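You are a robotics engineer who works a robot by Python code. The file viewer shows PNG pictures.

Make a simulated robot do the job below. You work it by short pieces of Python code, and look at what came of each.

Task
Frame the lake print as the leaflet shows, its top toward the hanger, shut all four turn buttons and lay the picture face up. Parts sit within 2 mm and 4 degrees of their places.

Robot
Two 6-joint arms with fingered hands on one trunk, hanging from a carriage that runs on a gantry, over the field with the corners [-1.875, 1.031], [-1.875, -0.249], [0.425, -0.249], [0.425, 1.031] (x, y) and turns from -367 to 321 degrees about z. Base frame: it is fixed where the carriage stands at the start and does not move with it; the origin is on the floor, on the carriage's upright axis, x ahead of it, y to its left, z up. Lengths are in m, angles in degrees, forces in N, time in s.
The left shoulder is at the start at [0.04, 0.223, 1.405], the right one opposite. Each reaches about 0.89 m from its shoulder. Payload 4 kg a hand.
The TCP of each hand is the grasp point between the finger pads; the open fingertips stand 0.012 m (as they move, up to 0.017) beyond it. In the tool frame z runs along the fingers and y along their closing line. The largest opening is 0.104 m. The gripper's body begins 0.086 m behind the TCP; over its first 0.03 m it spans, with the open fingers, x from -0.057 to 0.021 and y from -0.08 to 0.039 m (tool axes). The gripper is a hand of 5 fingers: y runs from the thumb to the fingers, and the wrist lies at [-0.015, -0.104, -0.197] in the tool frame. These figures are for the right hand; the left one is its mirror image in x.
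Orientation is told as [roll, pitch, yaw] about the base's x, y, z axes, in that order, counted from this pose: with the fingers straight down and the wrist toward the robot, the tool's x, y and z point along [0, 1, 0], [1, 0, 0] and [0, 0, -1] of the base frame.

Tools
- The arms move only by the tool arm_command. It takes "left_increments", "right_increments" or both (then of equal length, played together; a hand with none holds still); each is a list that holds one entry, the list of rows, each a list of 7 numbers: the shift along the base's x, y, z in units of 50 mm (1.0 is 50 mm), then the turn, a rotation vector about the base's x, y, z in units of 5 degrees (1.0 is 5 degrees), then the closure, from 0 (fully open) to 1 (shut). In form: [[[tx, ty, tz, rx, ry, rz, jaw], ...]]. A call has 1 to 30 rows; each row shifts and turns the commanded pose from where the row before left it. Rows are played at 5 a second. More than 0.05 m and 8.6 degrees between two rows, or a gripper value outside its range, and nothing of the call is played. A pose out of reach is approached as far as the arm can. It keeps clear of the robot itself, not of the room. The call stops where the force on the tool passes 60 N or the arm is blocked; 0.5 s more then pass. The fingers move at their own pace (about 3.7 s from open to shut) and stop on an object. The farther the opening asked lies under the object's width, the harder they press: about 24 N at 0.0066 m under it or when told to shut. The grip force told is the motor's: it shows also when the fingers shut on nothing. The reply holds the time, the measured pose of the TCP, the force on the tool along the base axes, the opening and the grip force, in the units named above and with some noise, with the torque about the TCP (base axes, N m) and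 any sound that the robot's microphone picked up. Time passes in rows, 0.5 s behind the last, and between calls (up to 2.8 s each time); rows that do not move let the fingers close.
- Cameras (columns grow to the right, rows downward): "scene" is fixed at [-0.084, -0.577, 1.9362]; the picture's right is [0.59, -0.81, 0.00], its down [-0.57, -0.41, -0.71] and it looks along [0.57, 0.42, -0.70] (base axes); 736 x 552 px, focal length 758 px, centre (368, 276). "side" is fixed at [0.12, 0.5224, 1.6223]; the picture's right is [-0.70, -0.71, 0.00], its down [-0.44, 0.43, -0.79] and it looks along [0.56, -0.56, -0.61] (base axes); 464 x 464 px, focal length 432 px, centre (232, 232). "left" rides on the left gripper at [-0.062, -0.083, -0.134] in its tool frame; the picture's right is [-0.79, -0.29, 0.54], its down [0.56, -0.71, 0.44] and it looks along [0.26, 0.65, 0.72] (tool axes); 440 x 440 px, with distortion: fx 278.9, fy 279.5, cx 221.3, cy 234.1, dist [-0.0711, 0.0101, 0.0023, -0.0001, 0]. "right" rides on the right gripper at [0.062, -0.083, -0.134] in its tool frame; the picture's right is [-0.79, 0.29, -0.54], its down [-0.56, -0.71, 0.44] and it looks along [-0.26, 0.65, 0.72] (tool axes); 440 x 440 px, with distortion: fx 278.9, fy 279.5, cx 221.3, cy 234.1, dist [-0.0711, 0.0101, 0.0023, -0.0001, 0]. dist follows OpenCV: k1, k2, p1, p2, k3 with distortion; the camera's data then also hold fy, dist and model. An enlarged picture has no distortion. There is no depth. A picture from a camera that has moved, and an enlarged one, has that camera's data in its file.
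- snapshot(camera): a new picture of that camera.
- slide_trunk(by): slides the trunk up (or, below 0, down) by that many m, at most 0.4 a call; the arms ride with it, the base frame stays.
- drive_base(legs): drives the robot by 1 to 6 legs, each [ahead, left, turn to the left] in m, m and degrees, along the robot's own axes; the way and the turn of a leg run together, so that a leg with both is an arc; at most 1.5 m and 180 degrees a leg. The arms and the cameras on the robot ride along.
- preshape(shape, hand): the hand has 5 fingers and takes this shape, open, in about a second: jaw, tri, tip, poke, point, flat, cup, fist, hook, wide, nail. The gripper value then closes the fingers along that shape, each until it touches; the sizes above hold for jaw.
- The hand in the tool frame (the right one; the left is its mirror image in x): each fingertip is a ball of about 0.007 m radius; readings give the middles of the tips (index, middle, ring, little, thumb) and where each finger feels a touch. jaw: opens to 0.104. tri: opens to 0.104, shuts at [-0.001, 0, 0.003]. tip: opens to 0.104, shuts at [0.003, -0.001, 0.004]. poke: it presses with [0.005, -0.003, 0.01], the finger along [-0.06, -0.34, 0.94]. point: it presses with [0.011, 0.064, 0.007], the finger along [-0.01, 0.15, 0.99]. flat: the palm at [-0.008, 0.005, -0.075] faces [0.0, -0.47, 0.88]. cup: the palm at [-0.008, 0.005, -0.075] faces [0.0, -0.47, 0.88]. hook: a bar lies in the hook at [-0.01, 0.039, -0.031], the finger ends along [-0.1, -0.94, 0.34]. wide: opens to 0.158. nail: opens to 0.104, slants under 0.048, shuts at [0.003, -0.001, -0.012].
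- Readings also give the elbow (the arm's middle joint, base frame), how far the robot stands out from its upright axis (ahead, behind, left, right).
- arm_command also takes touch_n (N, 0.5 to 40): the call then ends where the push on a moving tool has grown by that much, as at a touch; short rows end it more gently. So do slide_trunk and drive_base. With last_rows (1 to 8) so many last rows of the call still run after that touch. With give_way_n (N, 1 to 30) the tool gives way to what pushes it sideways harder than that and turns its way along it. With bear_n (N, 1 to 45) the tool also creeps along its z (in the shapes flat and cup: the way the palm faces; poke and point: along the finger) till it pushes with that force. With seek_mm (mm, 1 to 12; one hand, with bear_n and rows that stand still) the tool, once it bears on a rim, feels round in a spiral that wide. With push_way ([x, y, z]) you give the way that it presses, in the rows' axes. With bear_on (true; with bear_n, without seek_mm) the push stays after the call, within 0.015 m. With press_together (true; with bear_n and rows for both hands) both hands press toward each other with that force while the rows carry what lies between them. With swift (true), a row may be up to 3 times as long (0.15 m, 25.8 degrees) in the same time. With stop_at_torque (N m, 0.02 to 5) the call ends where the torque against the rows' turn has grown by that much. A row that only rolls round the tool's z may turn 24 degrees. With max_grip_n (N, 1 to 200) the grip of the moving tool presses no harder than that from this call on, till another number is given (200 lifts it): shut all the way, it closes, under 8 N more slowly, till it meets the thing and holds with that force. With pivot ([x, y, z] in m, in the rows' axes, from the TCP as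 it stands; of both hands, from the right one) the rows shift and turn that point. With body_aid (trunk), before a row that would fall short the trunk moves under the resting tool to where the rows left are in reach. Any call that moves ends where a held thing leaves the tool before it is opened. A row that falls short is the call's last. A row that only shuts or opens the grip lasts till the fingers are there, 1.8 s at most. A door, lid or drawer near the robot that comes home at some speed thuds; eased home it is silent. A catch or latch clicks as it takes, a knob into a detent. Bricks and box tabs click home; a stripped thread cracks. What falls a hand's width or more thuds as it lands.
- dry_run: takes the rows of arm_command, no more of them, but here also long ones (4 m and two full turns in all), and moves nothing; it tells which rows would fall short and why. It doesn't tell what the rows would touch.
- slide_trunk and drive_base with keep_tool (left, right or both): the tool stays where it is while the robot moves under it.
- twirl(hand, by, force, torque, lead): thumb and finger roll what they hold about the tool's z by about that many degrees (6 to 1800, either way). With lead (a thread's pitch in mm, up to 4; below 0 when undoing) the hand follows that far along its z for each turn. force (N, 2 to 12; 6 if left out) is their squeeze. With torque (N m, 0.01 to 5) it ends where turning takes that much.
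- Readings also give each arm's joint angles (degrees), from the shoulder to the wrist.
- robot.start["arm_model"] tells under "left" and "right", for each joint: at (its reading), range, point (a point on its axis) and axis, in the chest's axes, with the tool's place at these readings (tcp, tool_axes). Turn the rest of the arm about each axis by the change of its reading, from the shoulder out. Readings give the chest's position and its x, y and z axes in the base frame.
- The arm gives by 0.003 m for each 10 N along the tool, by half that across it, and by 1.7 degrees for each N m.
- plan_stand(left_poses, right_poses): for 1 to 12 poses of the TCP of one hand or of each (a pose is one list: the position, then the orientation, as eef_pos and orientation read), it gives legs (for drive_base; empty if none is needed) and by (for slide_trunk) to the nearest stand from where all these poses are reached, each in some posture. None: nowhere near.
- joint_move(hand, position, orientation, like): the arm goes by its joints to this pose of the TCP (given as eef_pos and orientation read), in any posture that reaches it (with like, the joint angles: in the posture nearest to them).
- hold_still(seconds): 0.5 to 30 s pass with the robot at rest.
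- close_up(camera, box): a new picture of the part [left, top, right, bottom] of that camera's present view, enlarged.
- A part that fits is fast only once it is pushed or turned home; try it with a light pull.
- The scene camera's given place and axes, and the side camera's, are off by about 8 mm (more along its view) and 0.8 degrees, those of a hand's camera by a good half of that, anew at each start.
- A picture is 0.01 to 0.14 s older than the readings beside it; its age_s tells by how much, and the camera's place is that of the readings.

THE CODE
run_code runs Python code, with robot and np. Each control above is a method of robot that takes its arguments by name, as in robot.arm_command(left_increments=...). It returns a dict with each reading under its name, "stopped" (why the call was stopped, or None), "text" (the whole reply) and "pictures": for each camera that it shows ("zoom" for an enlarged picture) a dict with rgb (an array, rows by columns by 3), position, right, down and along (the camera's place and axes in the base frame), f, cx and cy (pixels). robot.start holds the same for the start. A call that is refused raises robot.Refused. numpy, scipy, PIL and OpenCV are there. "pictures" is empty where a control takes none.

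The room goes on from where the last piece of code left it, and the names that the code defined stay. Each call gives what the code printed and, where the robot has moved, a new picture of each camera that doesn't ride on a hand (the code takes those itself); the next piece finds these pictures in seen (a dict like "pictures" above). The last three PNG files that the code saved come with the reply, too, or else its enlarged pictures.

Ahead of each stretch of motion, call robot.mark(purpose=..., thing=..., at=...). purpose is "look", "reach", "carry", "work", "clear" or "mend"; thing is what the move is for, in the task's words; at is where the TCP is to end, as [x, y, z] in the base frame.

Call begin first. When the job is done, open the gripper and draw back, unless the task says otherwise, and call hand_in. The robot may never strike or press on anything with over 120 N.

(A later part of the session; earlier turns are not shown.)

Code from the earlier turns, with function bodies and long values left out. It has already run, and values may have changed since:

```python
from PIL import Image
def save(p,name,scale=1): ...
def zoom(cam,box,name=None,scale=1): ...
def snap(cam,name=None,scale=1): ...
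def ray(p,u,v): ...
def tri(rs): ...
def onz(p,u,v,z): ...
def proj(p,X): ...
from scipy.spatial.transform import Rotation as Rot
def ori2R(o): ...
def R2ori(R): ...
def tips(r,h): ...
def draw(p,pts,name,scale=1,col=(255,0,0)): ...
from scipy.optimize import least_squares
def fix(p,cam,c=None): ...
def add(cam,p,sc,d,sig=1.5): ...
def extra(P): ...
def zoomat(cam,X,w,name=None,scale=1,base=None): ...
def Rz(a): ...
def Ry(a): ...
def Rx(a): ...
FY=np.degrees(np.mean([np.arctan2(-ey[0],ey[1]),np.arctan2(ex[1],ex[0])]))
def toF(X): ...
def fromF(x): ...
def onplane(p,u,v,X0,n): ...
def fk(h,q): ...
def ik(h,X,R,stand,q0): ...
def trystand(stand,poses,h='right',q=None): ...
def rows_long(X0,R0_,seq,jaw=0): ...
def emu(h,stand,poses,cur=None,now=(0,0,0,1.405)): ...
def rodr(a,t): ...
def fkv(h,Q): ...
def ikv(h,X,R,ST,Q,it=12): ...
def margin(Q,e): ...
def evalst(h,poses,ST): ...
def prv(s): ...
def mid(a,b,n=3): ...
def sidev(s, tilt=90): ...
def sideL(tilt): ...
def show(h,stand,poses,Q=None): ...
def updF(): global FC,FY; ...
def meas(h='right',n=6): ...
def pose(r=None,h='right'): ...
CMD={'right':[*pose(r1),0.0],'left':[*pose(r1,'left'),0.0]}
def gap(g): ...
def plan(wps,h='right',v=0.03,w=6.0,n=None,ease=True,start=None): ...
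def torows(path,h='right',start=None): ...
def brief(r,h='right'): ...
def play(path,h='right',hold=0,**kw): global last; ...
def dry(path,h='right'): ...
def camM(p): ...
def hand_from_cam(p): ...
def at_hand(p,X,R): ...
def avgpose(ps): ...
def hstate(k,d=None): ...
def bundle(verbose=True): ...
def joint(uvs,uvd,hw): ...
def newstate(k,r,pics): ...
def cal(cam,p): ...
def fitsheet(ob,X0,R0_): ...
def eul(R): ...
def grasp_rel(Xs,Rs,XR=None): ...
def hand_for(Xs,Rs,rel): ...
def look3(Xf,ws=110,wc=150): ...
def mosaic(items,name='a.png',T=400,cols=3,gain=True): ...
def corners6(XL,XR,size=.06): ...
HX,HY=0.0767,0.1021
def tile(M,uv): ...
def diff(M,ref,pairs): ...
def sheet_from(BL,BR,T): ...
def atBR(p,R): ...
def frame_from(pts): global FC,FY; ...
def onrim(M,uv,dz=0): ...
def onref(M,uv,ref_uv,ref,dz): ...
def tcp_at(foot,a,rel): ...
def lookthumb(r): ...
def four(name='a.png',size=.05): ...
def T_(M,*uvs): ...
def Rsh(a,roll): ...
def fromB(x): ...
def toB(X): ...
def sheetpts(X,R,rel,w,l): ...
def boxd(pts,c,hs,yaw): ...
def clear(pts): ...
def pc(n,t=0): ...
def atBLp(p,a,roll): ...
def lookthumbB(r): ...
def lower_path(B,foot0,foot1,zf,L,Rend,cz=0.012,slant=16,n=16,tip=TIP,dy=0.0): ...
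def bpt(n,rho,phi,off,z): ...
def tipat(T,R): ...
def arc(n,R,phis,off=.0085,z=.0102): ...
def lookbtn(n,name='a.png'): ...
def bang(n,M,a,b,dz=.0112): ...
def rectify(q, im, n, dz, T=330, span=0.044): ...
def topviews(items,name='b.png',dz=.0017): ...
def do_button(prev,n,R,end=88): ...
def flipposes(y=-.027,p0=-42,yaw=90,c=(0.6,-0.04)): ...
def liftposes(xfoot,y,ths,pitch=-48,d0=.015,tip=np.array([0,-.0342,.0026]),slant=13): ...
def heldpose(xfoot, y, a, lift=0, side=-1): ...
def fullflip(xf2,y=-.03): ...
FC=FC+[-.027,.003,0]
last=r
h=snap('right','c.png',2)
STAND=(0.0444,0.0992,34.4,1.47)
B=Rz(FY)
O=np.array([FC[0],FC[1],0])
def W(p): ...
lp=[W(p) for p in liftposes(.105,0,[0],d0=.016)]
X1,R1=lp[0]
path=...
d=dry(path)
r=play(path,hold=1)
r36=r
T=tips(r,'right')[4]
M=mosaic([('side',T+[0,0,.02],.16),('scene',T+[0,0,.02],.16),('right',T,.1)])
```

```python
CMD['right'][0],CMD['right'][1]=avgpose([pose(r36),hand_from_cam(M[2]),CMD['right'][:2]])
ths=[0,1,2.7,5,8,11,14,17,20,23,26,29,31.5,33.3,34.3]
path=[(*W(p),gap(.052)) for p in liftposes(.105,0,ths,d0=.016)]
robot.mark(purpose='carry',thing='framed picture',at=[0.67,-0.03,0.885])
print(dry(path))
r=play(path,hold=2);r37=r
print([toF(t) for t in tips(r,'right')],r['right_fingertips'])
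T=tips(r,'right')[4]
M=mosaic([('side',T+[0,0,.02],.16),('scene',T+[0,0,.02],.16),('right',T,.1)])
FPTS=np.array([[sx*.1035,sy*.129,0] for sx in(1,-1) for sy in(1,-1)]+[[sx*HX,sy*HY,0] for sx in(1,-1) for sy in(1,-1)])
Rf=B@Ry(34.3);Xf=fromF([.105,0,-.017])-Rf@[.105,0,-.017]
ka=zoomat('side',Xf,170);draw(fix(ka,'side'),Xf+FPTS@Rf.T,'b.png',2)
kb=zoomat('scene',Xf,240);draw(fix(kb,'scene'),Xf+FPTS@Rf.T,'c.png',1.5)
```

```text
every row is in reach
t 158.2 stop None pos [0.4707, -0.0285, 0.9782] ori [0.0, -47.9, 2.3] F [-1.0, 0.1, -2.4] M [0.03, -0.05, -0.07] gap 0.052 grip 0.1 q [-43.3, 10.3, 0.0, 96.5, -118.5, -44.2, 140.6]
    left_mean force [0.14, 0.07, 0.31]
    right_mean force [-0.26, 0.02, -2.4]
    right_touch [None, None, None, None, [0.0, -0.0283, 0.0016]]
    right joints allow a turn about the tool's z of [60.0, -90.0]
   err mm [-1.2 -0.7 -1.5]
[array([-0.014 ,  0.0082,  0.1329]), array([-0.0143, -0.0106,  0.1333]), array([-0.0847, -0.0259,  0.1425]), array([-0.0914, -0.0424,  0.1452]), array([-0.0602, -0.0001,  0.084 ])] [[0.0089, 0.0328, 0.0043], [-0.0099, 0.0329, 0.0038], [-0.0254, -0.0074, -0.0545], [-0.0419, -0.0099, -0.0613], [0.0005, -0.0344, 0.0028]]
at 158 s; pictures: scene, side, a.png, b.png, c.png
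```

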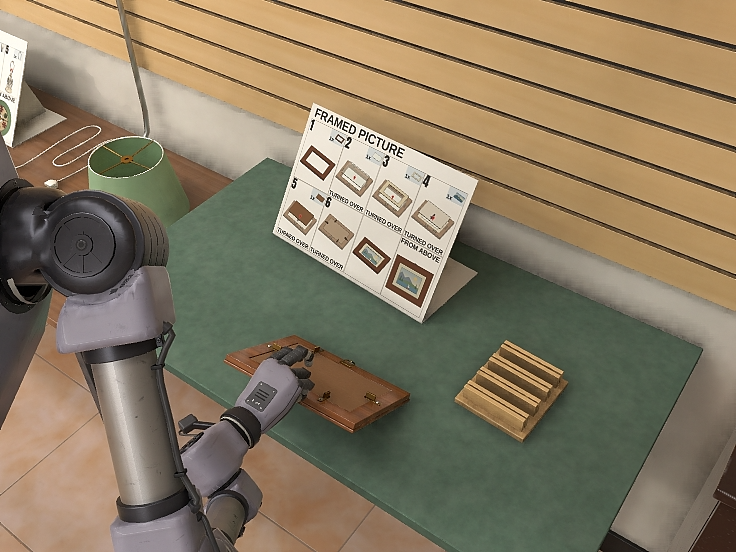

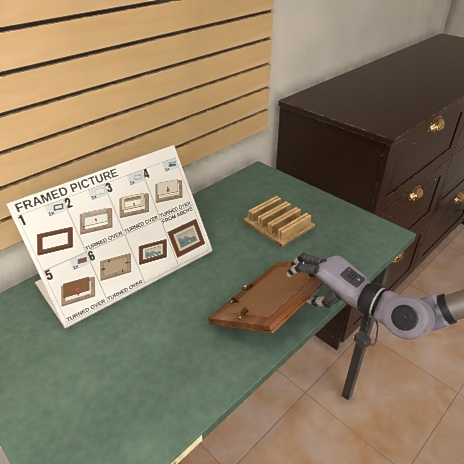

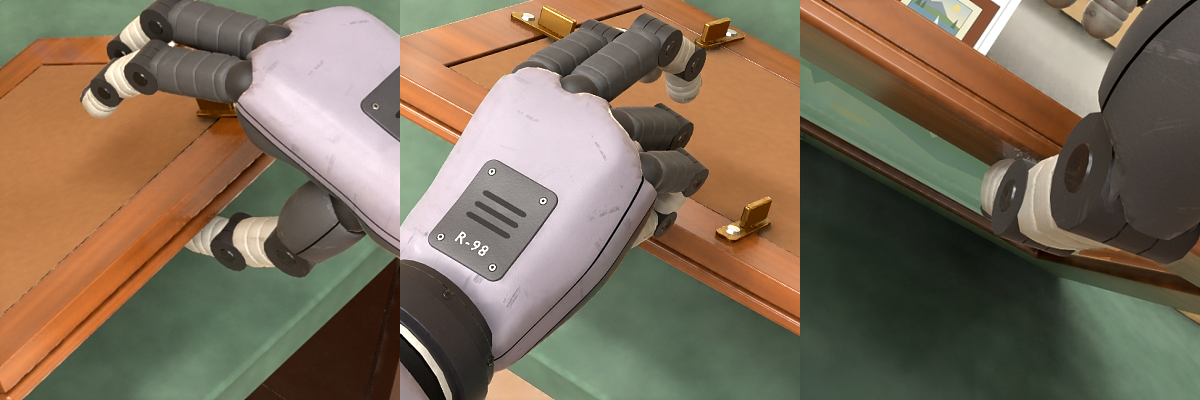

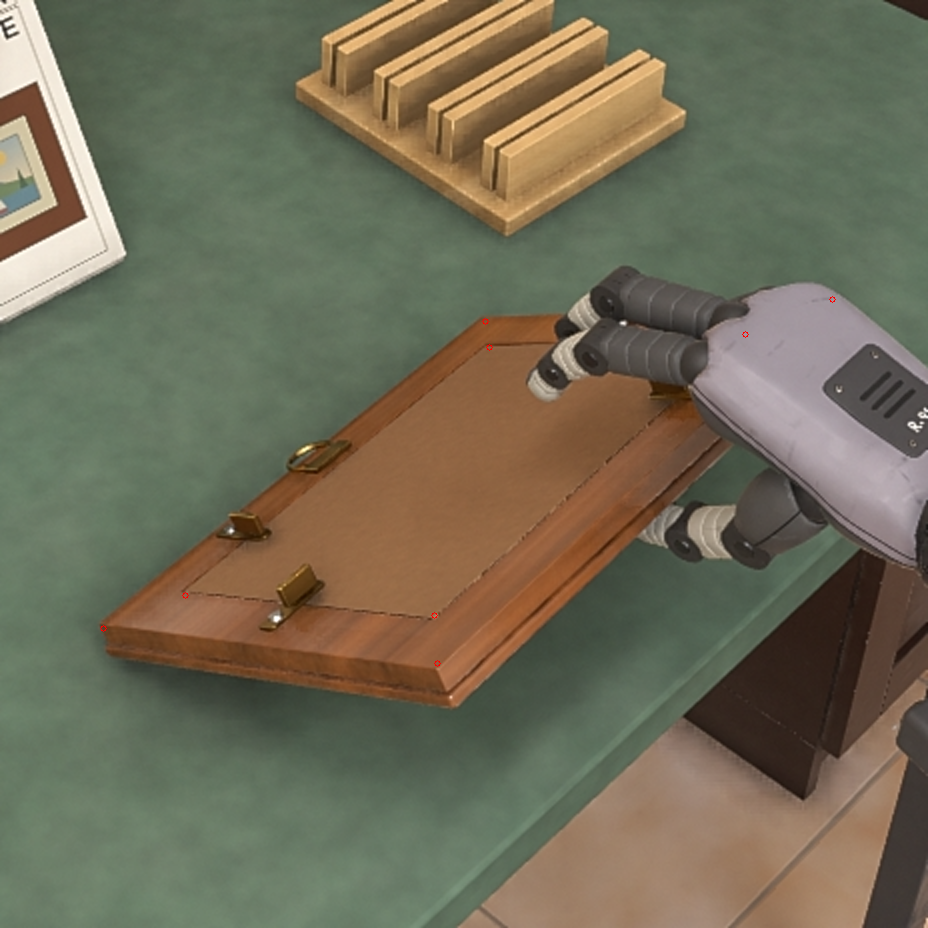

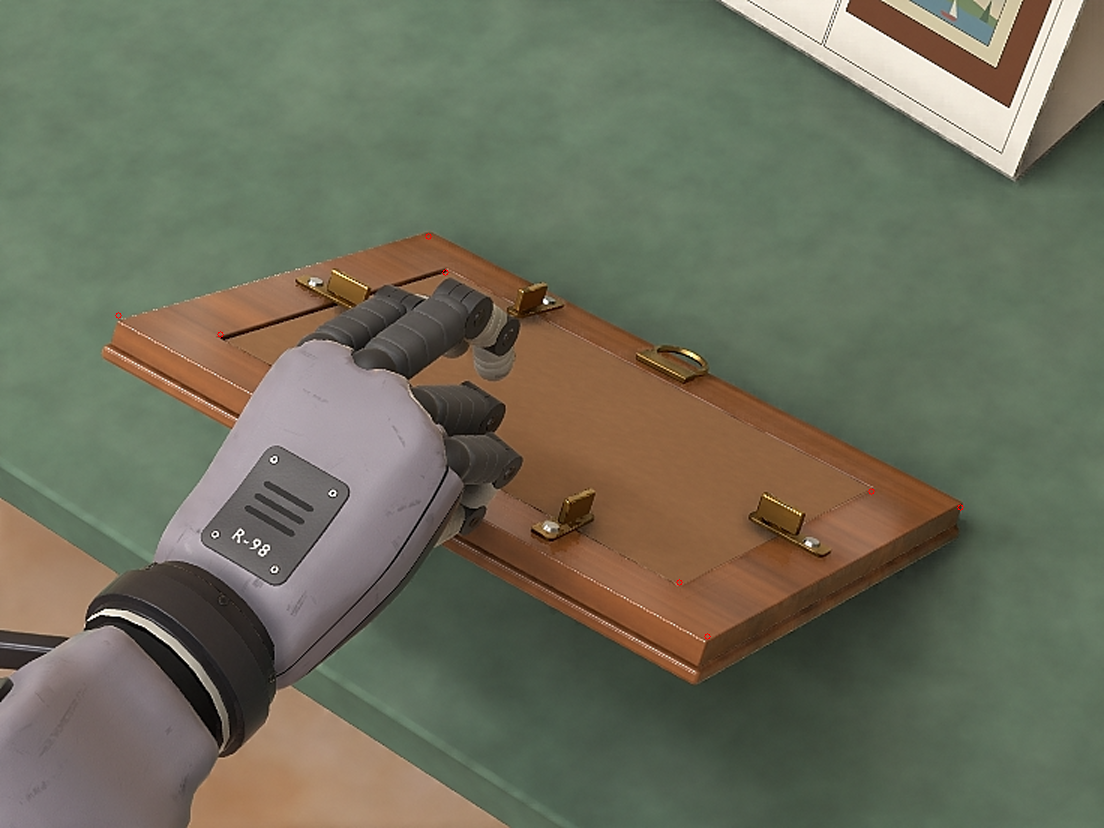

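```python
X0,Rh,j=CMD['right']
path=[(X0+Rh@[0,.008*min(1,i/6),-.0007*min(1,i/6)],Rh,1.0) for i in range(1,10)]
r=play(path,hold=2,max_grip_n=26);r38=r
print(r['right_fingertips'])
def showframe(Xf,Rf,ws=190,wc=280):
    global ka,kb
    pts=np.vstack([FPTS,[[sx*.105,sy*.1305,-.017] for sx in(1,-1) for sy in(1,-1)]])
    ka=zoomat('side',Xf,ws);draw(fix(ka,'side'),Xf+pts@Rf.T,'b.png',2)
    kb=zoomat('scene',Xf,wc);draw(fix(kb,'scene'),Xf+pts@Rf.T,'c.png',1.5)
Rf=B@Ry(42);Xf=fromF([.105,0,-.017])-Rf@[.105,0,-.017];showframe(Xf,Rf)
print('tcp in frame',Rf.T@(pose(r)[0]-Xf))
```

```text
t 160.9 stop None pos [0.476, -0.028, 0.986] ori [-0.1, -48.1, 2.6] F [-1.4, 0.3, 0.2] M [0.0, -0.04, 0.06] gap 0.0064 grip 24.1 q [-43.3, 10.9, 0.0, 97.8, -116.8, -43.7, 138.9]
    left_mean force [-0.27, 0.29, -0.04]
    right_mean force [-1.16, -0.02, -1.3]
    right_touch [[0.0049, -0.0044, 0.0032], [-0.0093, -0.0042, 0.0017], None, None, [-0.0005, -0.0206, 0.0013]]
    right joints allow a turn about the tool's z of [60.0, -90.0]
   err mm [-0.7 -0.4 -0.1]
[[0.005, 0.0005, 0.0039], [-0.0098, 0.0001, 0.0024], [-0.0255, -0.0071, -0.0619], [-0.0421, -0.0096, -0.0658], [0.0, -0.025, 0.0028]]
tcp in frame [-0.0894 -0.0003 -0.0087]
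at 161 s; pictures: scene, side, b.png, c.png
```

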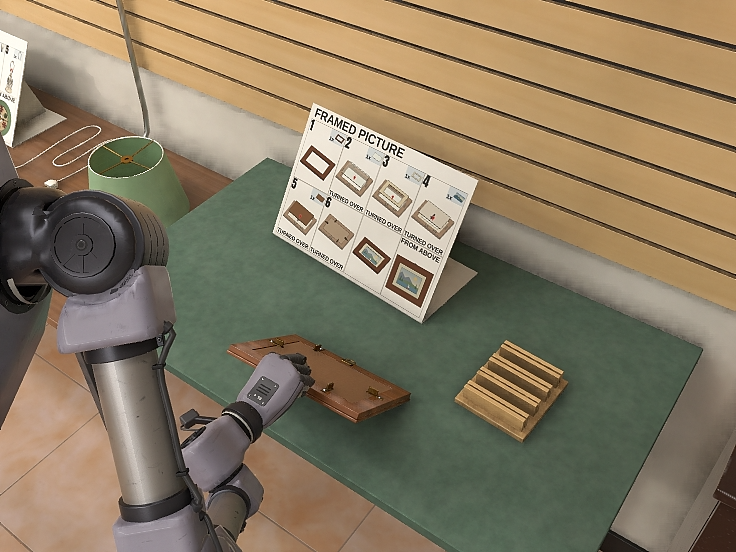

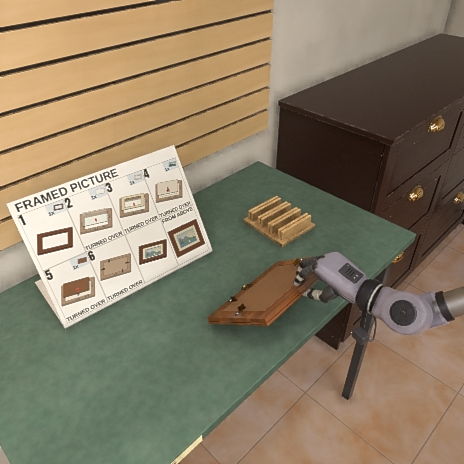

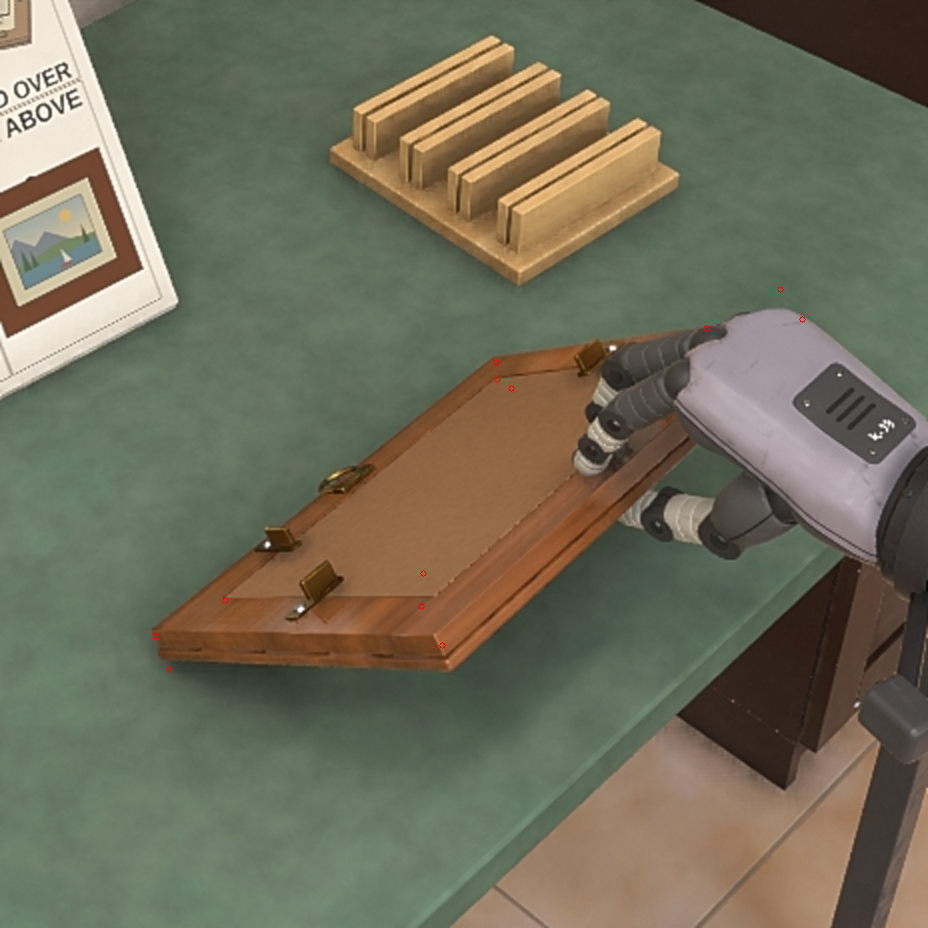

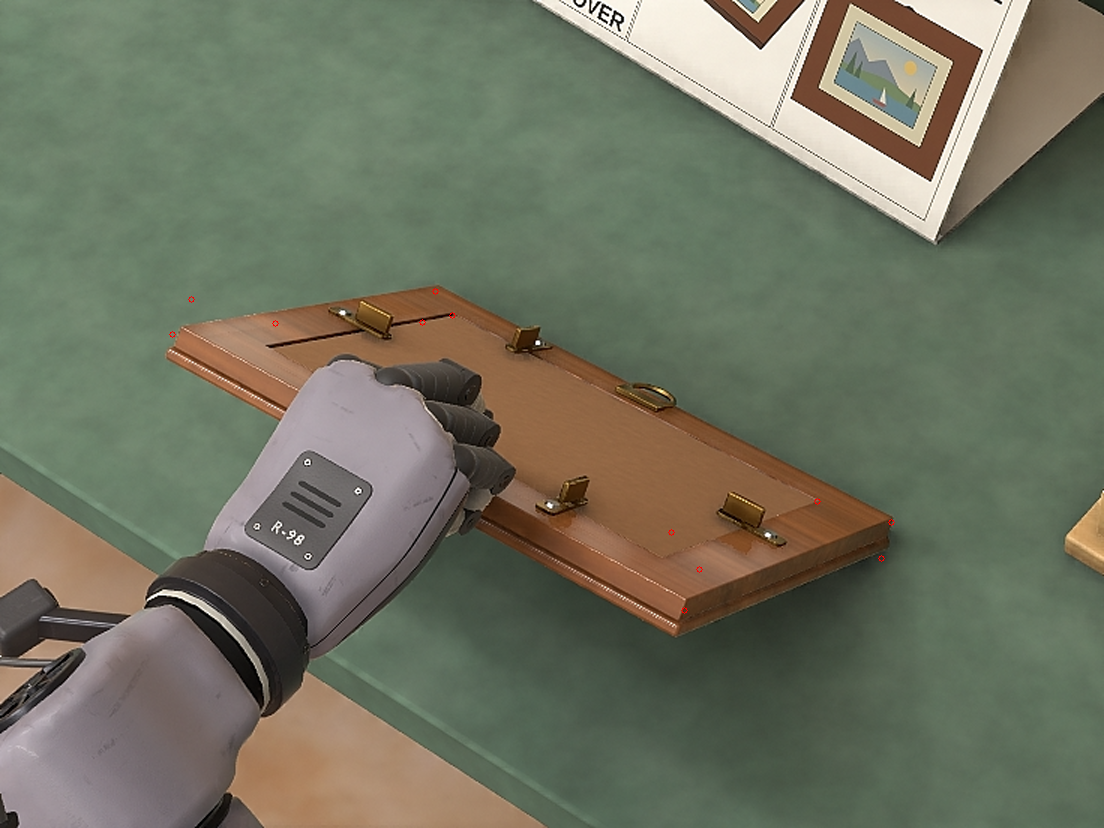

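```python
def fpt(n):
    sx=1 if n[1]=='F' else -1;sy=1 if n[2]=='L' else -1
    return np.array({'o':[sx*.1037,sy*.1292,0],'i':[sx*.077,sy*.1023,0],'l':[sx*.1052,sy*.1305,-.0155]}[n[0]])
def fitframe(ob,X0,R0_):
    def f(x):
        R=Rot.from_rotvec(x[:3]).as_matrix()@R0_;X=X0+x[3:];out=[]
        for cam,p,sc,d in ob:
            q=fix(p,cam)
            for n,uv in d.items():
                o,dd=ray(q,uv[0]/sc,uv[1]/sc);Y=X+R@fpt(n);e=(Y-o)-dd*((Y-o)@dd);out+=[e@q['right']*1000,e@q['down']*1000]
        return np.array(out)
    s=least_squares(f,np.zeros(6),x_scale=.001);print('res mm',s.fun.round(1))
    return X0+s.x[3:],Rot.from_rotvec(s.x[:3]).as_matrix()@R0_
Xf,Rf=fitframe([('side',ka,2,{'oFL':(153,632),'oFR':(496,357),'oNL':(435,633),'iFL':(224,597),'iNL':(435,597)}),('scene',kb,1.5,{'oFL':(437,286),'oFR':(891,517),'oNR':(686,599),'oNL':(185,326),'iFR':(816,500),'iNR':(661,559),'iNL':(265,346)})],Xf,Rf)
print(Xf,eul(Rf),[Xf+Rf@[.1052,s*.13,z] for s in(1,-1) for z in(-.016,-.017)])
CMD['right'][0],CMD['right'][1]=avgpose([pose(r38),hand_from_cam(snap('right')),CMD['right'][:2]])
relf=grasp_rel(Xf,Rf);print(relf[0],[relf[0]+relf[1]@t for t in r38['right_touch'] if t])
```

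```text
res mm [-0.5 -0.5 -0.6  0.2  0.2  0.3 -0.1  0.5  0.3 -0.6 -0.   0.   0.9  0.7  0.1  0.1 -2.  -0.2  1.   0.6 -0.2 -0.6  0.2 -0.1]
[ 0.5446 -0.0249  0.9288] [ 0.01 37.81  2.31] [array([0.6126, 0.1079, 0.8517]), array([0.612 , 0.1079, 0.8509]), array([ 0.623 , -0.1519,  0.8516]), array([ 0.6224, -0.1519,  0.8509])]
[-0.089  -0.0002  0.0036] [array([-0.0861,  0.0047, -0.001 ]), array([-0.0876, -0.0095, -0.0007]), array([-0.0892, -0.0007, -0.017 ])]
at 161 s; pictures: none, as the robot has not moved
```

```python
FYAW=2.31;pv=np.array([.105,0,-.0165]);PV=Xf+Rf@pv
RING=np.array([.1098,0,.002])
def fpose(th,pt,Pw,yaw=FYAW):
    R=Rz(yaw)@Ry(th);return np.array(Pw)-R@pt,R
wp=[(*hand_for(*fpose(t,pv,PV+[0,0,dz]),relf),None,.014) for t,dz in[(45,0),(53,0),(61,0.0003),(69,0.0006),(76,.001)]]
wp+=[(*hand_for(*fpose(82,RING,[PV[0]+.008,PV[1],.859]),relf),None,.012),
     (*hand_for(*fpose(89,RING,[0.56,-.025,.861],1.0),relf),None,.014),
     (*hand_for(*fpose(96,RING,[0.49,-.028,.8575],0),relf),None,.014)]
path=plan(wp,w=3.2)
d=dry(path);print(len(path),d);show('right',STAND,[(p[0],p[1]) for p in path[::3]+path[-1:]],[-43,11,98,-117,-44,139])
assert d.startswith('every')
r=play(path,hold=2);r39=r
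print(r['right_fingertips'])
Xf,Rf=fpose(96,RING,[0.49,-.028,.8575],0);showframe(Xf,Rf)
```

```text
23 every row is in reach
   [ 0.479 -0.028  0.989] [ -0. -47.   3.] [ -43.   11.   99. -115.  -42.  137.]  23 el [ 0.07 -0.24  1.2 ] wr [ 0.26 -0.05  1.05]
   [ 0.5   -0.027  1.007] [ -0. -39.   3.] [-43.  12. 107. -92. -35. 115.]  23 el [ 0.07 -0.24  1.2 ] wr [ 0.3  -0.05  1.1 ]
   [ 0.526 -0.026  1.024] [  0. -30.   2.] [-39.  11. 116. -60. -36.  80.]  27 el [ 0.08 -0.22  1.19] wr [ 0.34 -0.05  1.14]
   [ 0.555 -0.025  1.037] [  0. -20.   2.] [-32.  14. 123. -33. -49.  57.]  21 el [ 0.12 -0.22  1.17] wr [ 0.39 -0.05  1.18]
   [ 0.586 -0.023  1.044] [  0. -11.   2.] [-24.  21. 124. -15. -64.  50.]  20 el [ 0.19 -0.22  1.16] wr [ 0.45 -0.04  1.22]
   [ 0.597 -0.023  1.057] [ 0. -3.  2.] [-18.  28. 125.  -2. -77.  48.]  19 el [ 0.24 -0.23  1.17] wr [ 0.48 -0.04  1.25]
   [ 0.553 -0.025  1.06 ] [0. 4. 1.] [-20.  27. 132.   1. -86.  49.]  12 el [ 0.23 -0.24  1.17] wr [ 0.46 -0.04  1.26]
   [ 0.517 -0.028  1.056] [0. 9. 0.] [-22.  26. 135.   4. -91.  50.]  9 el [ 0.21 -0.24  1.17] wr [ 0.45 -0.04  1.27]
   [ 0.512 -0.028  1.055] [ 0. 10.  0.] [-23.  26. 136.   4. -92.  50.]  8 el [ 0.21 -0.24  1.17] wr [ 0.44 -0.04  1.27]
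t 166.2 stop None pos [0.5121, -0.0295, 1.0554] ori [0.4, 10.1, 0.2] F [-0.7, 0.3, -5.0] M [-0.01, -0.12, -0.02] gap 0.0039 grip 24.4 q [-23.6, 27.4, 0.0, 135.9, 4.9, -91.1, 51.3]
    left_mean force [0.11, 0.02, 0.15]
    right_mean force [0.09, -0.18, -4.75]
    right_touch [[0.0058, -0.0039, 0.0031], [-0.0097, -0.0056, 0.0029], None, None, [0.0014, -0.0202, 0.0019]]
    right joints allow a turn about the tool's z of [40.0, -20.0]
   err mm [-0.3 -1.3  0.4]
[[0.005, 0.0005, 0.0039], [-0.0099, -0.0011, 0.0025], [-0.0268, -0.0043, -0.0659], [-0.0433, -0.0065, -0.0696], [0.0004, -0.0246, 0.003]]
at 166 s; pictures: scene, side, b.png, c.png
```

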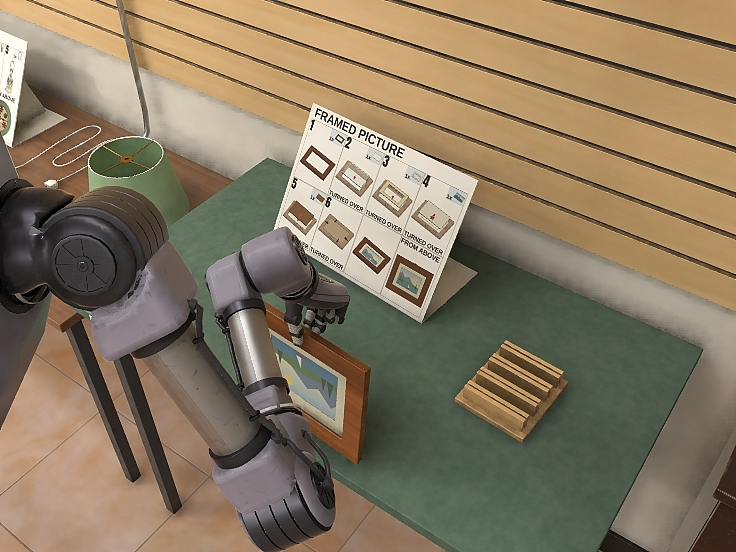

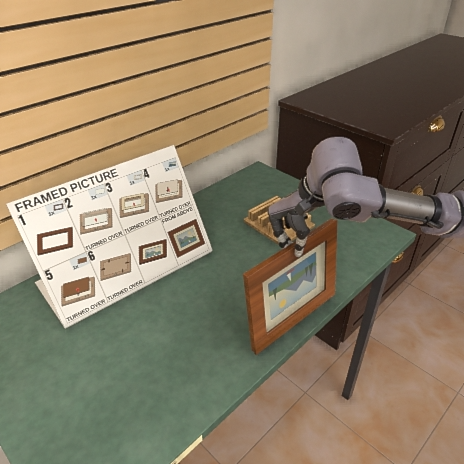

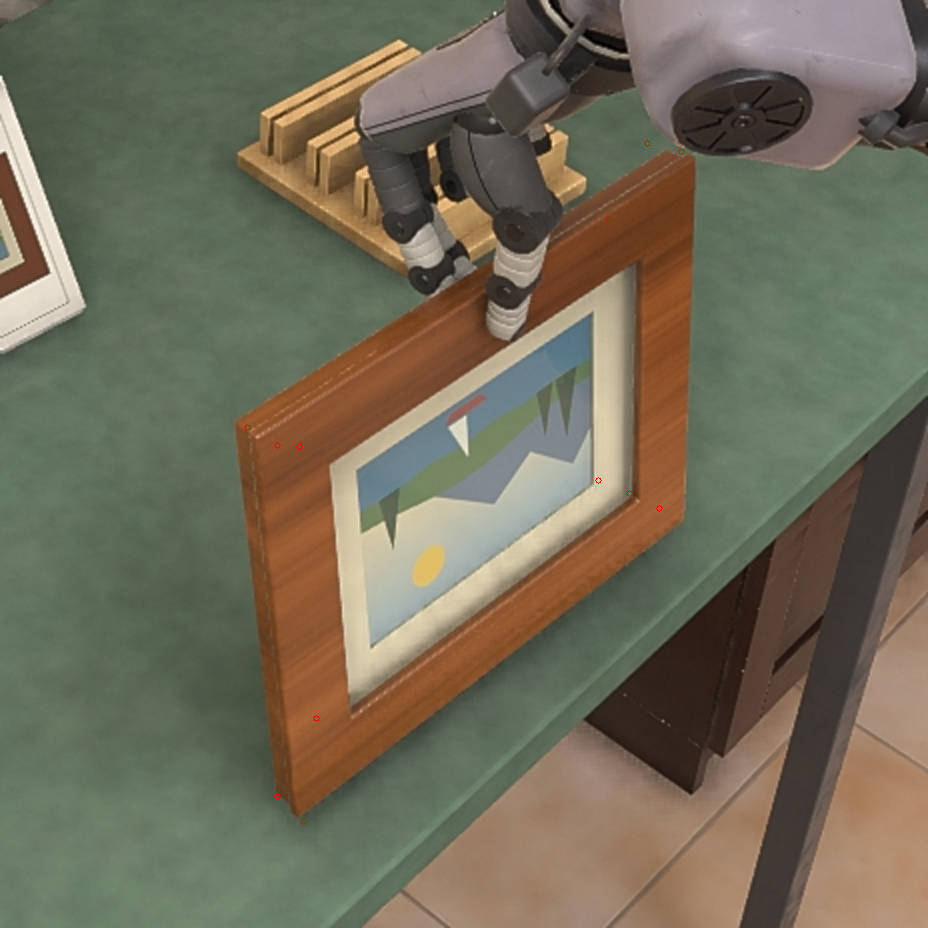

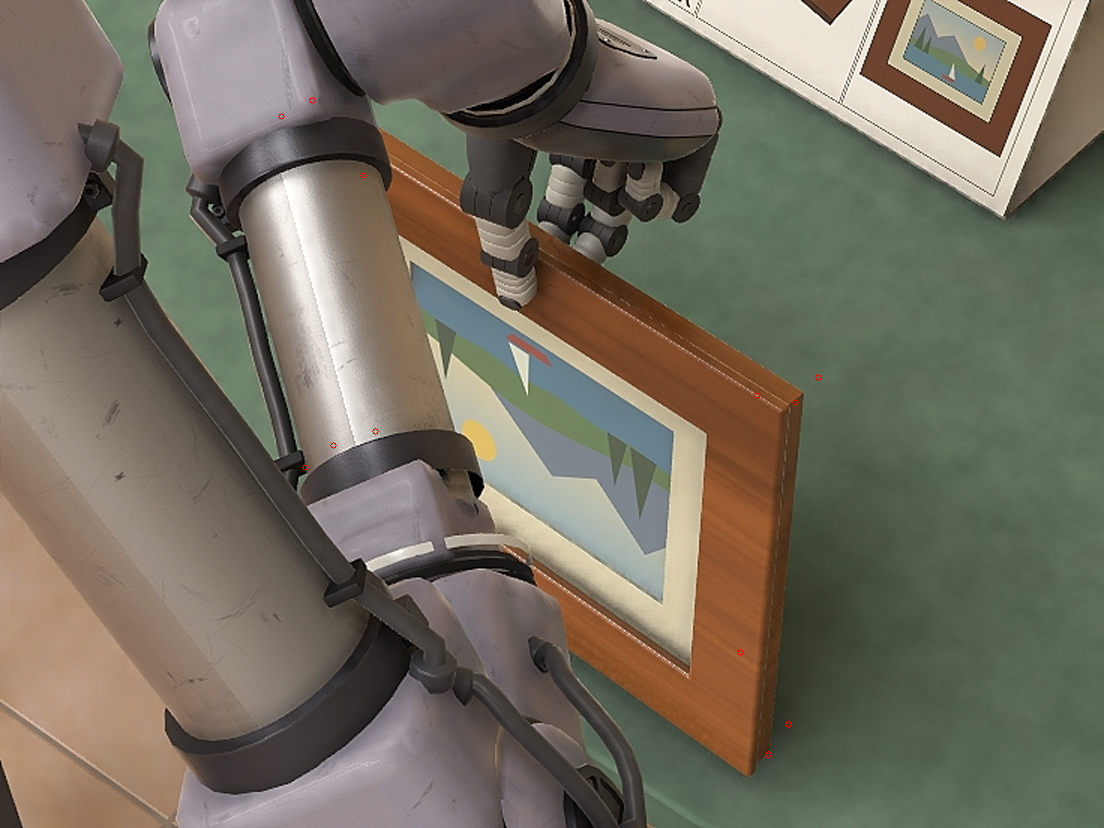

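```python
Xf,Rf=fitframe([('side',ka,2,{'oNL':(237,422),'lNL':(257,439),'lFL':(298,817),'lFR':(684,521),'oFL':(277,795)}),('scene',kb,1.5,{'oNR':(803,394),'lNR':(783,410),'lFR':(751,777),'oFR':(771,754)})],Xf,Rf)
def yawtiltroll(R):
    y=R[:,1];yaw=np.degrees(np.arctan2(-y[0],y[1]));roll=np.degrees(np.arcsin(y[2]));Q=(Rz(yaw)@Rx(roll)).T@R
    return round(yaw,2),round(np.degrees(np.arctan2(-Q[2,0],Q[0,0]))%360,2),round(roll,2)
print(Xf,yawtiltroll(Rf),'ring',Xf+Rf@RING,[Xf+Rf@fpt(n) for n in('oFL','oFR','lFL','lFR')])
CMD['right'][0],CMD['right'][1]=avgpose([pose(r39),hand_from_cam(snap('right')),CMD['right'][:2]])
relf=grasp_rel(Xf,Rf);print(relf[0],[relf[0]+relf[1]@t for t in r39['right_touch'] if t])
for t in(100,110,120,128,135):
    X,R=hand_for(*fpose(t,RING,[0.487,-.028,.851],0),relf);print(t,X,R2ori(R))
show('right',STAND,[hand_for(*fpose(t,RING,[0.487,-.028,.851],0),relf) for t in(100,110,120,128,135,140)],[-23,27,136,5,-91,51])
```

```text
res mm [-1.2  0.2  0.5 -0.2  0.6  0.4 -0.  -0.6 -0.  -0.2  0.7 -0.2 -0.5  1.3 -0.5  0.2  0.2 -0.9]
[ 0.4957 -0.0299  0.9653] (np.float64(-3.91), np.float64(97.6), np.float64(-0.98)) ring [ 0.483  -0.0309  0.8562] [array([0.4907, 0.0982, 0.8603]), array([ 0.4731, -0.1595,  0.8647]), array([0.4753, 0.1006, 0.8609]), array([ 0.4574, -0.1598,  0.8653])]
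[-0.0918  0.0004  0.0044] [array([-0.0889,  0.0059, -0.    ]), array([-0.089 , -0.0097, -0.0006]), array([-0.0908,  0.0003, -0.0159])]
100 [ 0.5244 -0.0276  1.0491] [ 1.499  12.4524  4.275 ]
110 [ 0.5582 -0.0276  1.0396] [ 2.3014 22.4231  4.5164]
120 [ 0.5899 -0.0276  1.0243] [ 3.2292 32.3893  4.9451]
128 [ 0.613  -0.0276  1.0083] [ 4.1313 40.3564  5.4814]
135 [ 0.6313 -0.0276  0.9918] [ 5.1152 47.3205  6.1642]
   [ 0.524 -0.028  1.049] [ 1. 12.  4.] [-23.  33. 133.  13. -88.  51.]  11 el [ 0.24 -0.26  1.19] wr [ 0.47 -0.05  1.26]
   [ 0.558 -0.028  1.04 ] [ 2. 22.  5.] [-13.  38. 123.  28. -93.  50.]  21 el [ 0.3  -0.25  1.2 ] wr [ 0.54 -0.05  1.26]
   [ 0.59  -0.028  1.024] [ 3. 32.  5.] [ -1.  36. 109.  36. -99.  43.]  16 el [ 0.34 -0.21  1.19] wr [ 0.61 -0.05  1.25]
   [ 0.613 -0.028  1.008] [ 4. 40.  5.] [   9.   33.   95.   38. -103.   35.]  12 el [ 0.37 -0.17  1.19] wr [ 0.66 -0.05  1.23]
   [ 0.631 -0.028  0.992] [ 5. 47.  6.] [  18.   30.   79.   36. -106.   28.]  9 el [ 0.4  -0.14  1.19] wr [ 0.71 -0.05  1.2 ]
   [ 0.643 -0.028  0.979] [ 6. 52.  7.] [  25.   27.   65.   34. -105.   22.]  10 el [ 0.42 -0.1   1.21] wr [ 0.74 -0.05  1.18]
at 166 s; pictures: none, as the robot has not moved
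```

```python
wp=[(*hand_for(*fpose(100,RING,[0.486,-.030,.8545],0),relf),None,.004),(*hand_for(*fpose(100.5,RING,[0.486,-.030,.843],0),relf),None,.0015)]
r=play(plan(wp,ease=False,w=1.5),touch_n=2.5);r40=r
CMD['right'][0],CMD['right'][1]=avgpose([pose(r),hand_from_cam(snap('right'))])
Rf=CMD['right'][1]@relf[1].T;Xf=CMD['right'][0]-Rf@relf[0]
print(yawtiltroll(Rf),'ring',Xf+Rf@RING,[Xf+Rf@fpt(n) for n in('oFL','oFR','lFL','lFR')])
showframe(Xf,Rf)
```

```text
t 168.4 stop stopped in row 9 (right hand): the force on the tool changed by as much as was asked; the commanded pose now lies on the row's line, as far along as the tool got pos [0.5243, -0.0294, 1.0494] ori [1.4, 13.0, 4.4] F [0.4, -0.1, -6.2] M [0.0, -0.13, 0.03] gap 0.0036 grip 24.0 q [-22.9, 34.2, 0.0, 133.3, 13.8, -88.1, 52.2]
    right_touch [[0.0057, -0.004, 0.0026], [-0.0095, -0.0051, 0.003], None, None, [-0.0007, -0.0209, 0.0029]]
    right joints allow a turn about the tool's z of [40.0, -30.0]
    stopped in row 9 (right hand) the force on the tool changed by as much as was asked; the commanded pose now lies on the row's line, as far along as the tool got
   err mm [0. 0. 0.]
(np.float64(0.11), np.float64(100.55), np.float64(-0.05)) ring [ 0.4851 -0.0298  0.8515] [array([0.484 , 0.0994, 0.8578]), array([ 0.4845, -0.159 ,  0.858 ]), array([0.4685, 0.1007, 0.8591]), array([ 0.469 , -0.1603,  0.8593])]
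at 168 s; pictures: scene, side, b.png, c.png
```

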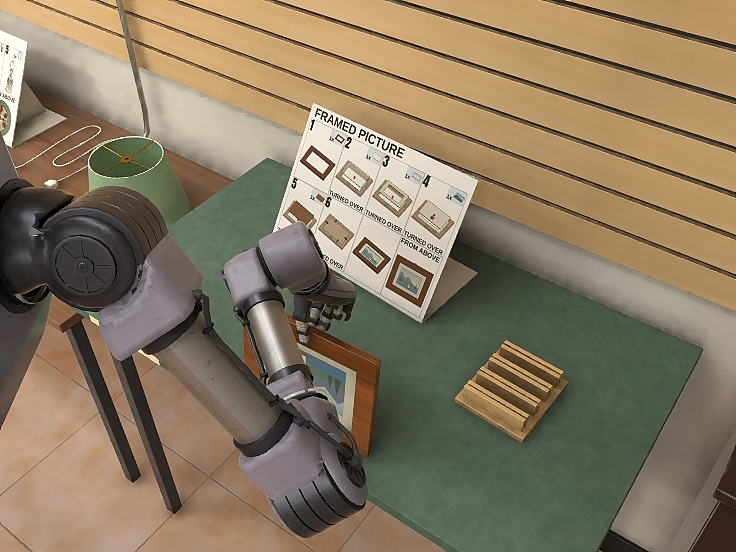

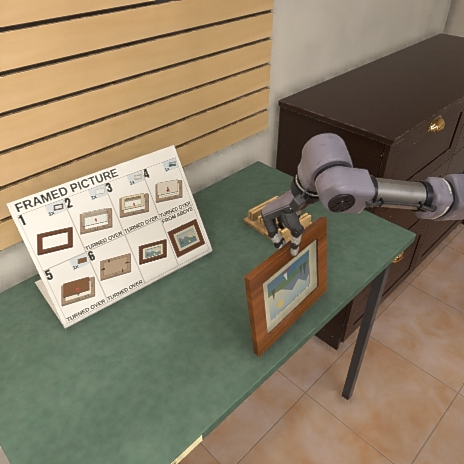

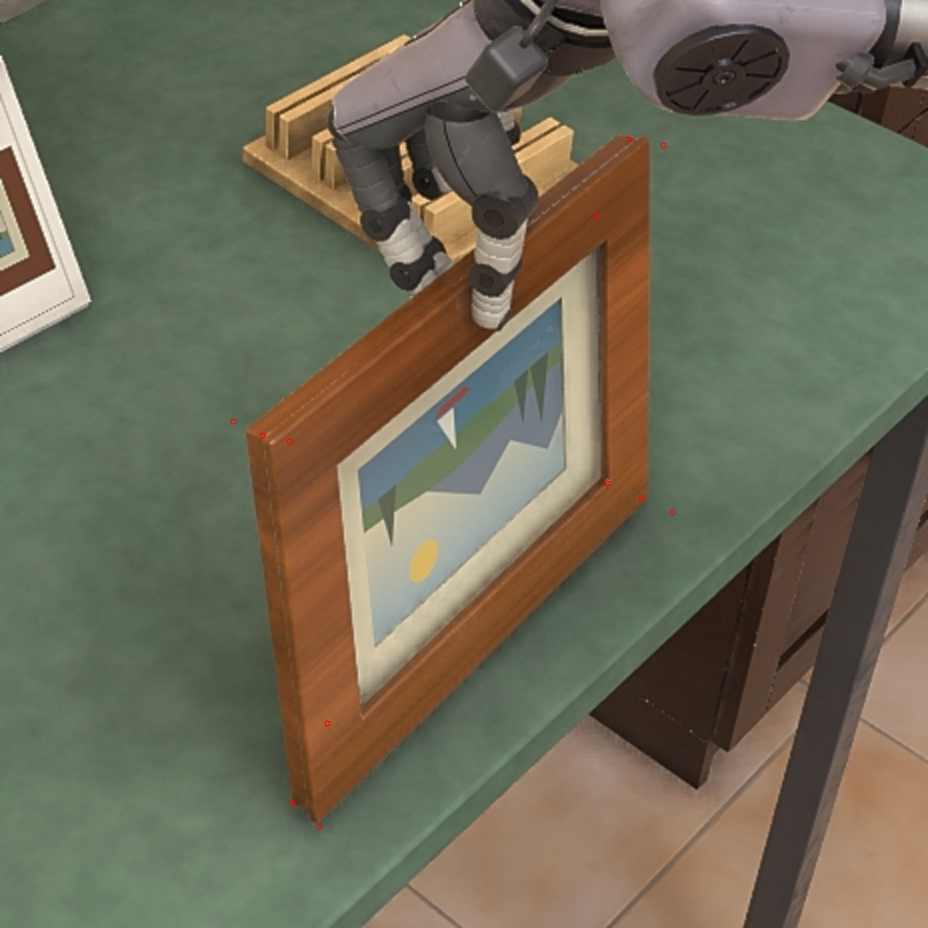

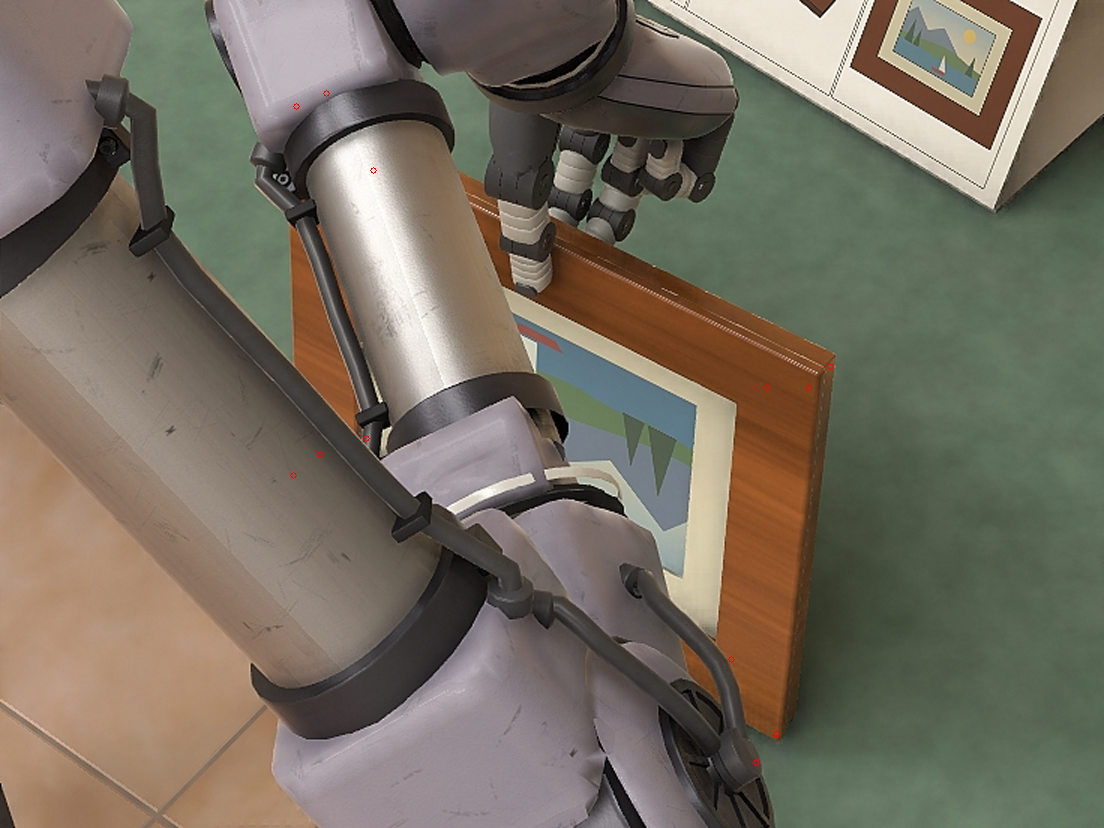

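```python
print(CMD['right'][0], R2ori(CMD['right'][1]), CMD['right'][2])
print(last['text'])
showframe(Xf,Rf)
```

```text
[ 0.5244 -0.0292  1.0492] [ 1.4947 13.0088  4.387 ] 1.0
t: 168.4
left_eef_pos: [0.2923, 0.7854, 1.2086]
left_orientation: [-0.1, 0.0, 34.4]
left_contact_force: [0.8, 1.0, -0.8]
left_moment: [-0.02, 0.01, 0.0]
left_finger_gap: 0.104
left_grip_force: 0.0
left_shape: jaw
left_fingertips: [[-0.0106, 0.058, 0.0031], [0.01, 0.0588, 0.0042], [0.031, 0.0596, -0.0001], [0.0548, 0.0551, -0.0176], [0.0003, -0.0589, 0.0022]]
left_joint angles: [32.2, 27.7, 0.0, 97.8, 27.6, -92.1, 3.6]
left_elbow: [0.0201, 0.5441, 1.2263]
right_eef_pos: [0.5243, -0.0294, 1.0494]
right_orientation: [1.4, 13.0, 4.4]
right_contact_force: [0.4, -0.1, -6.2]
right_moment: [0.0, -0.13, 0.03]
right_finger_gap: 0.0036
right_grip_force: 24.0
right_shape: tri
right_fingertips: [[0.005, 0.0005, 0.0039], [-0.0104, -0.0012, 0.0016], [-0.0268, -0.0043, -0.0659], [-0.0433, -0.0065, -0.0696], [-0.001, -0.0252, 0.0033]]
right_touch: [[0.0057, -0.004, 0.0026], [-0.0095, -0.0051, 0.003], -, -, [-0.0007, -0.0209, 0.0029]]
right_joint angles: [-22.9, 34.2, 0.0, 133.3, 13.8, -88.1, 52.2]
right_elbow: [0.2422, -0.2665, 1.1957]
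right joints allow a turn about the tool's z of: [40.0, -30.0]
trunk travel left (down, up): [-0.643, 0.157]
robot x, y, heading: [0.0417, 0.1011, 34.5]
stands out: [0.668, 0.116, 0.488, 0.492]
chest position: [0.044, 0.0991, 1.4698]
chest axes: [[0.8246, 0.5657, -0.0001], [-0.5657, 0.8246, 0.0003], [0.0002, -0.0001, 1.0]]
stopped in row 9 (right hand): the force on the tool changed by as much as was asked; the commanded pose now lies on the row's line, as far along as the tool got
at 168 s; pictures: b.png, c.png
```

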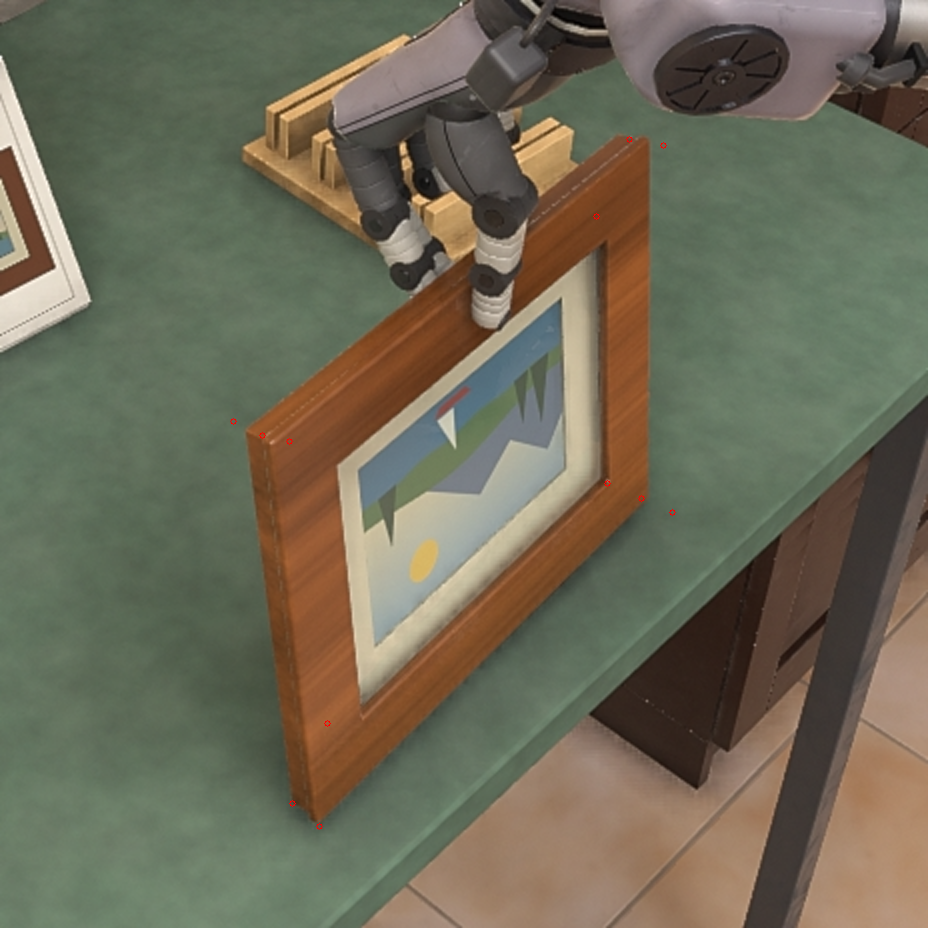

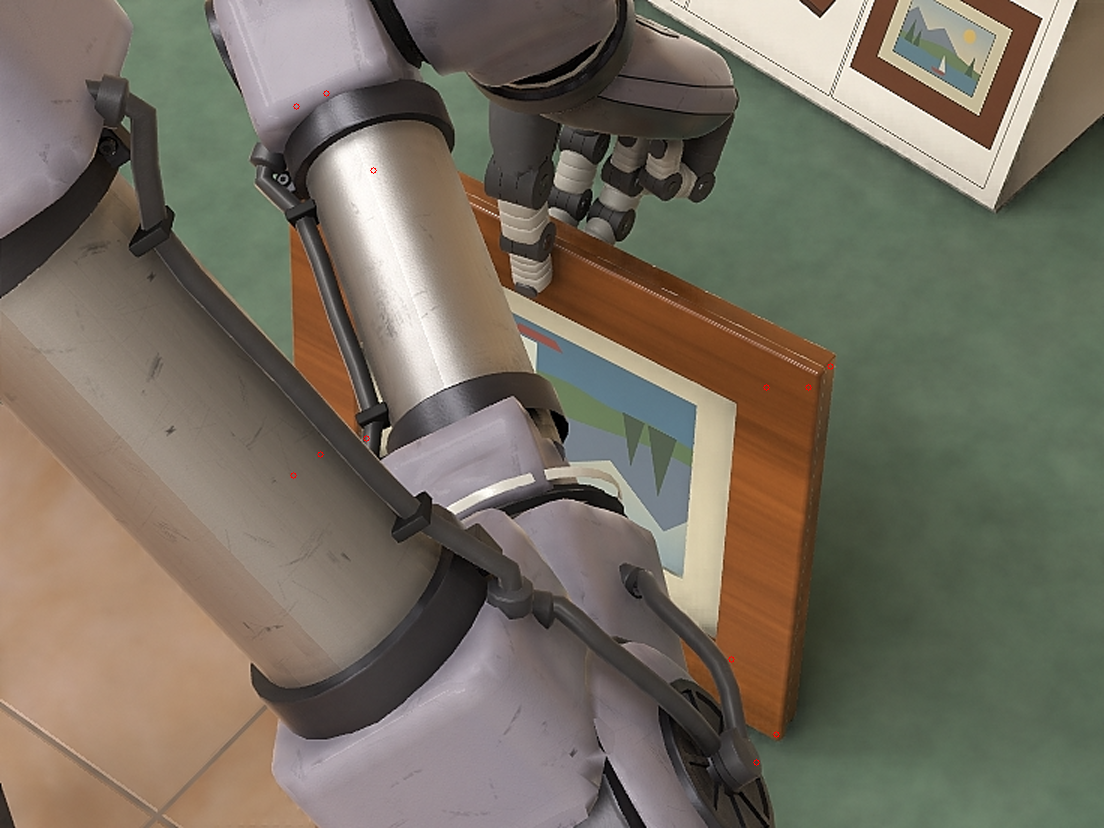

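```python
Xf,Rf=fitframe([('side',ka,2,{'oNL':(247,431),'lNL':(268,444),'lFL':(314,824),'oFL':(292,803),'lNR':(649,141),'lFR':(648,499)}),
 ('scene',kb,1.5,{'oNR':(835,354),'lNR':(817,373),'lFR':(779,741),'oFR':(797,716)})],Xf,Rf)
print(Xf,yawtiltroll(Rf))
for n in ['oFL','oFR','lFL','lFR','oNL','oNR']: print(n,Xf+Rf@fpt(n))
print('ring',Xf+Rf@np.array(RING))
rel2=grasp_rel(Xf,Rf);print(rel2[0],relf[0]); print(rel2[1].round(3)); print(relf[1].round(3))
print(FYAW)
mosaic([('side',Xf+Rf@fpt('oFL'),.07),('side',Xf+Rf@np.array(RING),.07),('side',Xf+Rf@fpt('oFR'),.07),('scene',Xf+Rf@fpt('oFR'),.07),('side',CMD['right'][0],.09),('scene',CMD['right'][0],.09)])
p=snap('right');Image.fromarray(np.asarray(p['rgb']).astype(np.uint8)).resize((880,880)).save('b.png')
```

```text
res mm [-1.7  0.   1.   0.2  1.   0.  -0.6  0.1 -0.2 -0.6 -0.1 -0.6  0.1  0.4 -0.   1.  -0.1  0.2 -0.4 -0.6]
[ 0.5066 -0.0295  0.9588] (np.float64(2.76), np.float64(98.39), np.float64(-0.22))
oFL [0.4853 0.0984 0.8557]
oFR [ 0.4977 -0.1597  0.8567]
lFL [0.4697 0.099  0.8565]
lFR [ 0.4823 -0.1617  0.8575]
oNL [0.5155 0.1006 1.0609]
oNR [ 0.5279 -0.1575  1.0619]
ring [ 0.4926 -0.0306  0.8499]
[-0.092  -0.0009  0.0044] [-0.0918  0.0004  0.0044]
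[[-0.026  0.081  0.996]
 [ 0.999  0.029  0.023]
 [-0.027  0.996 -0.081]]
[[-0.013  0.043  0.999]
 [ 0.997  0.073  0.01 ]
 [-0.072  0.996 -0.044]]
2.31
at 168 s; pictures: a.png, b.png
```

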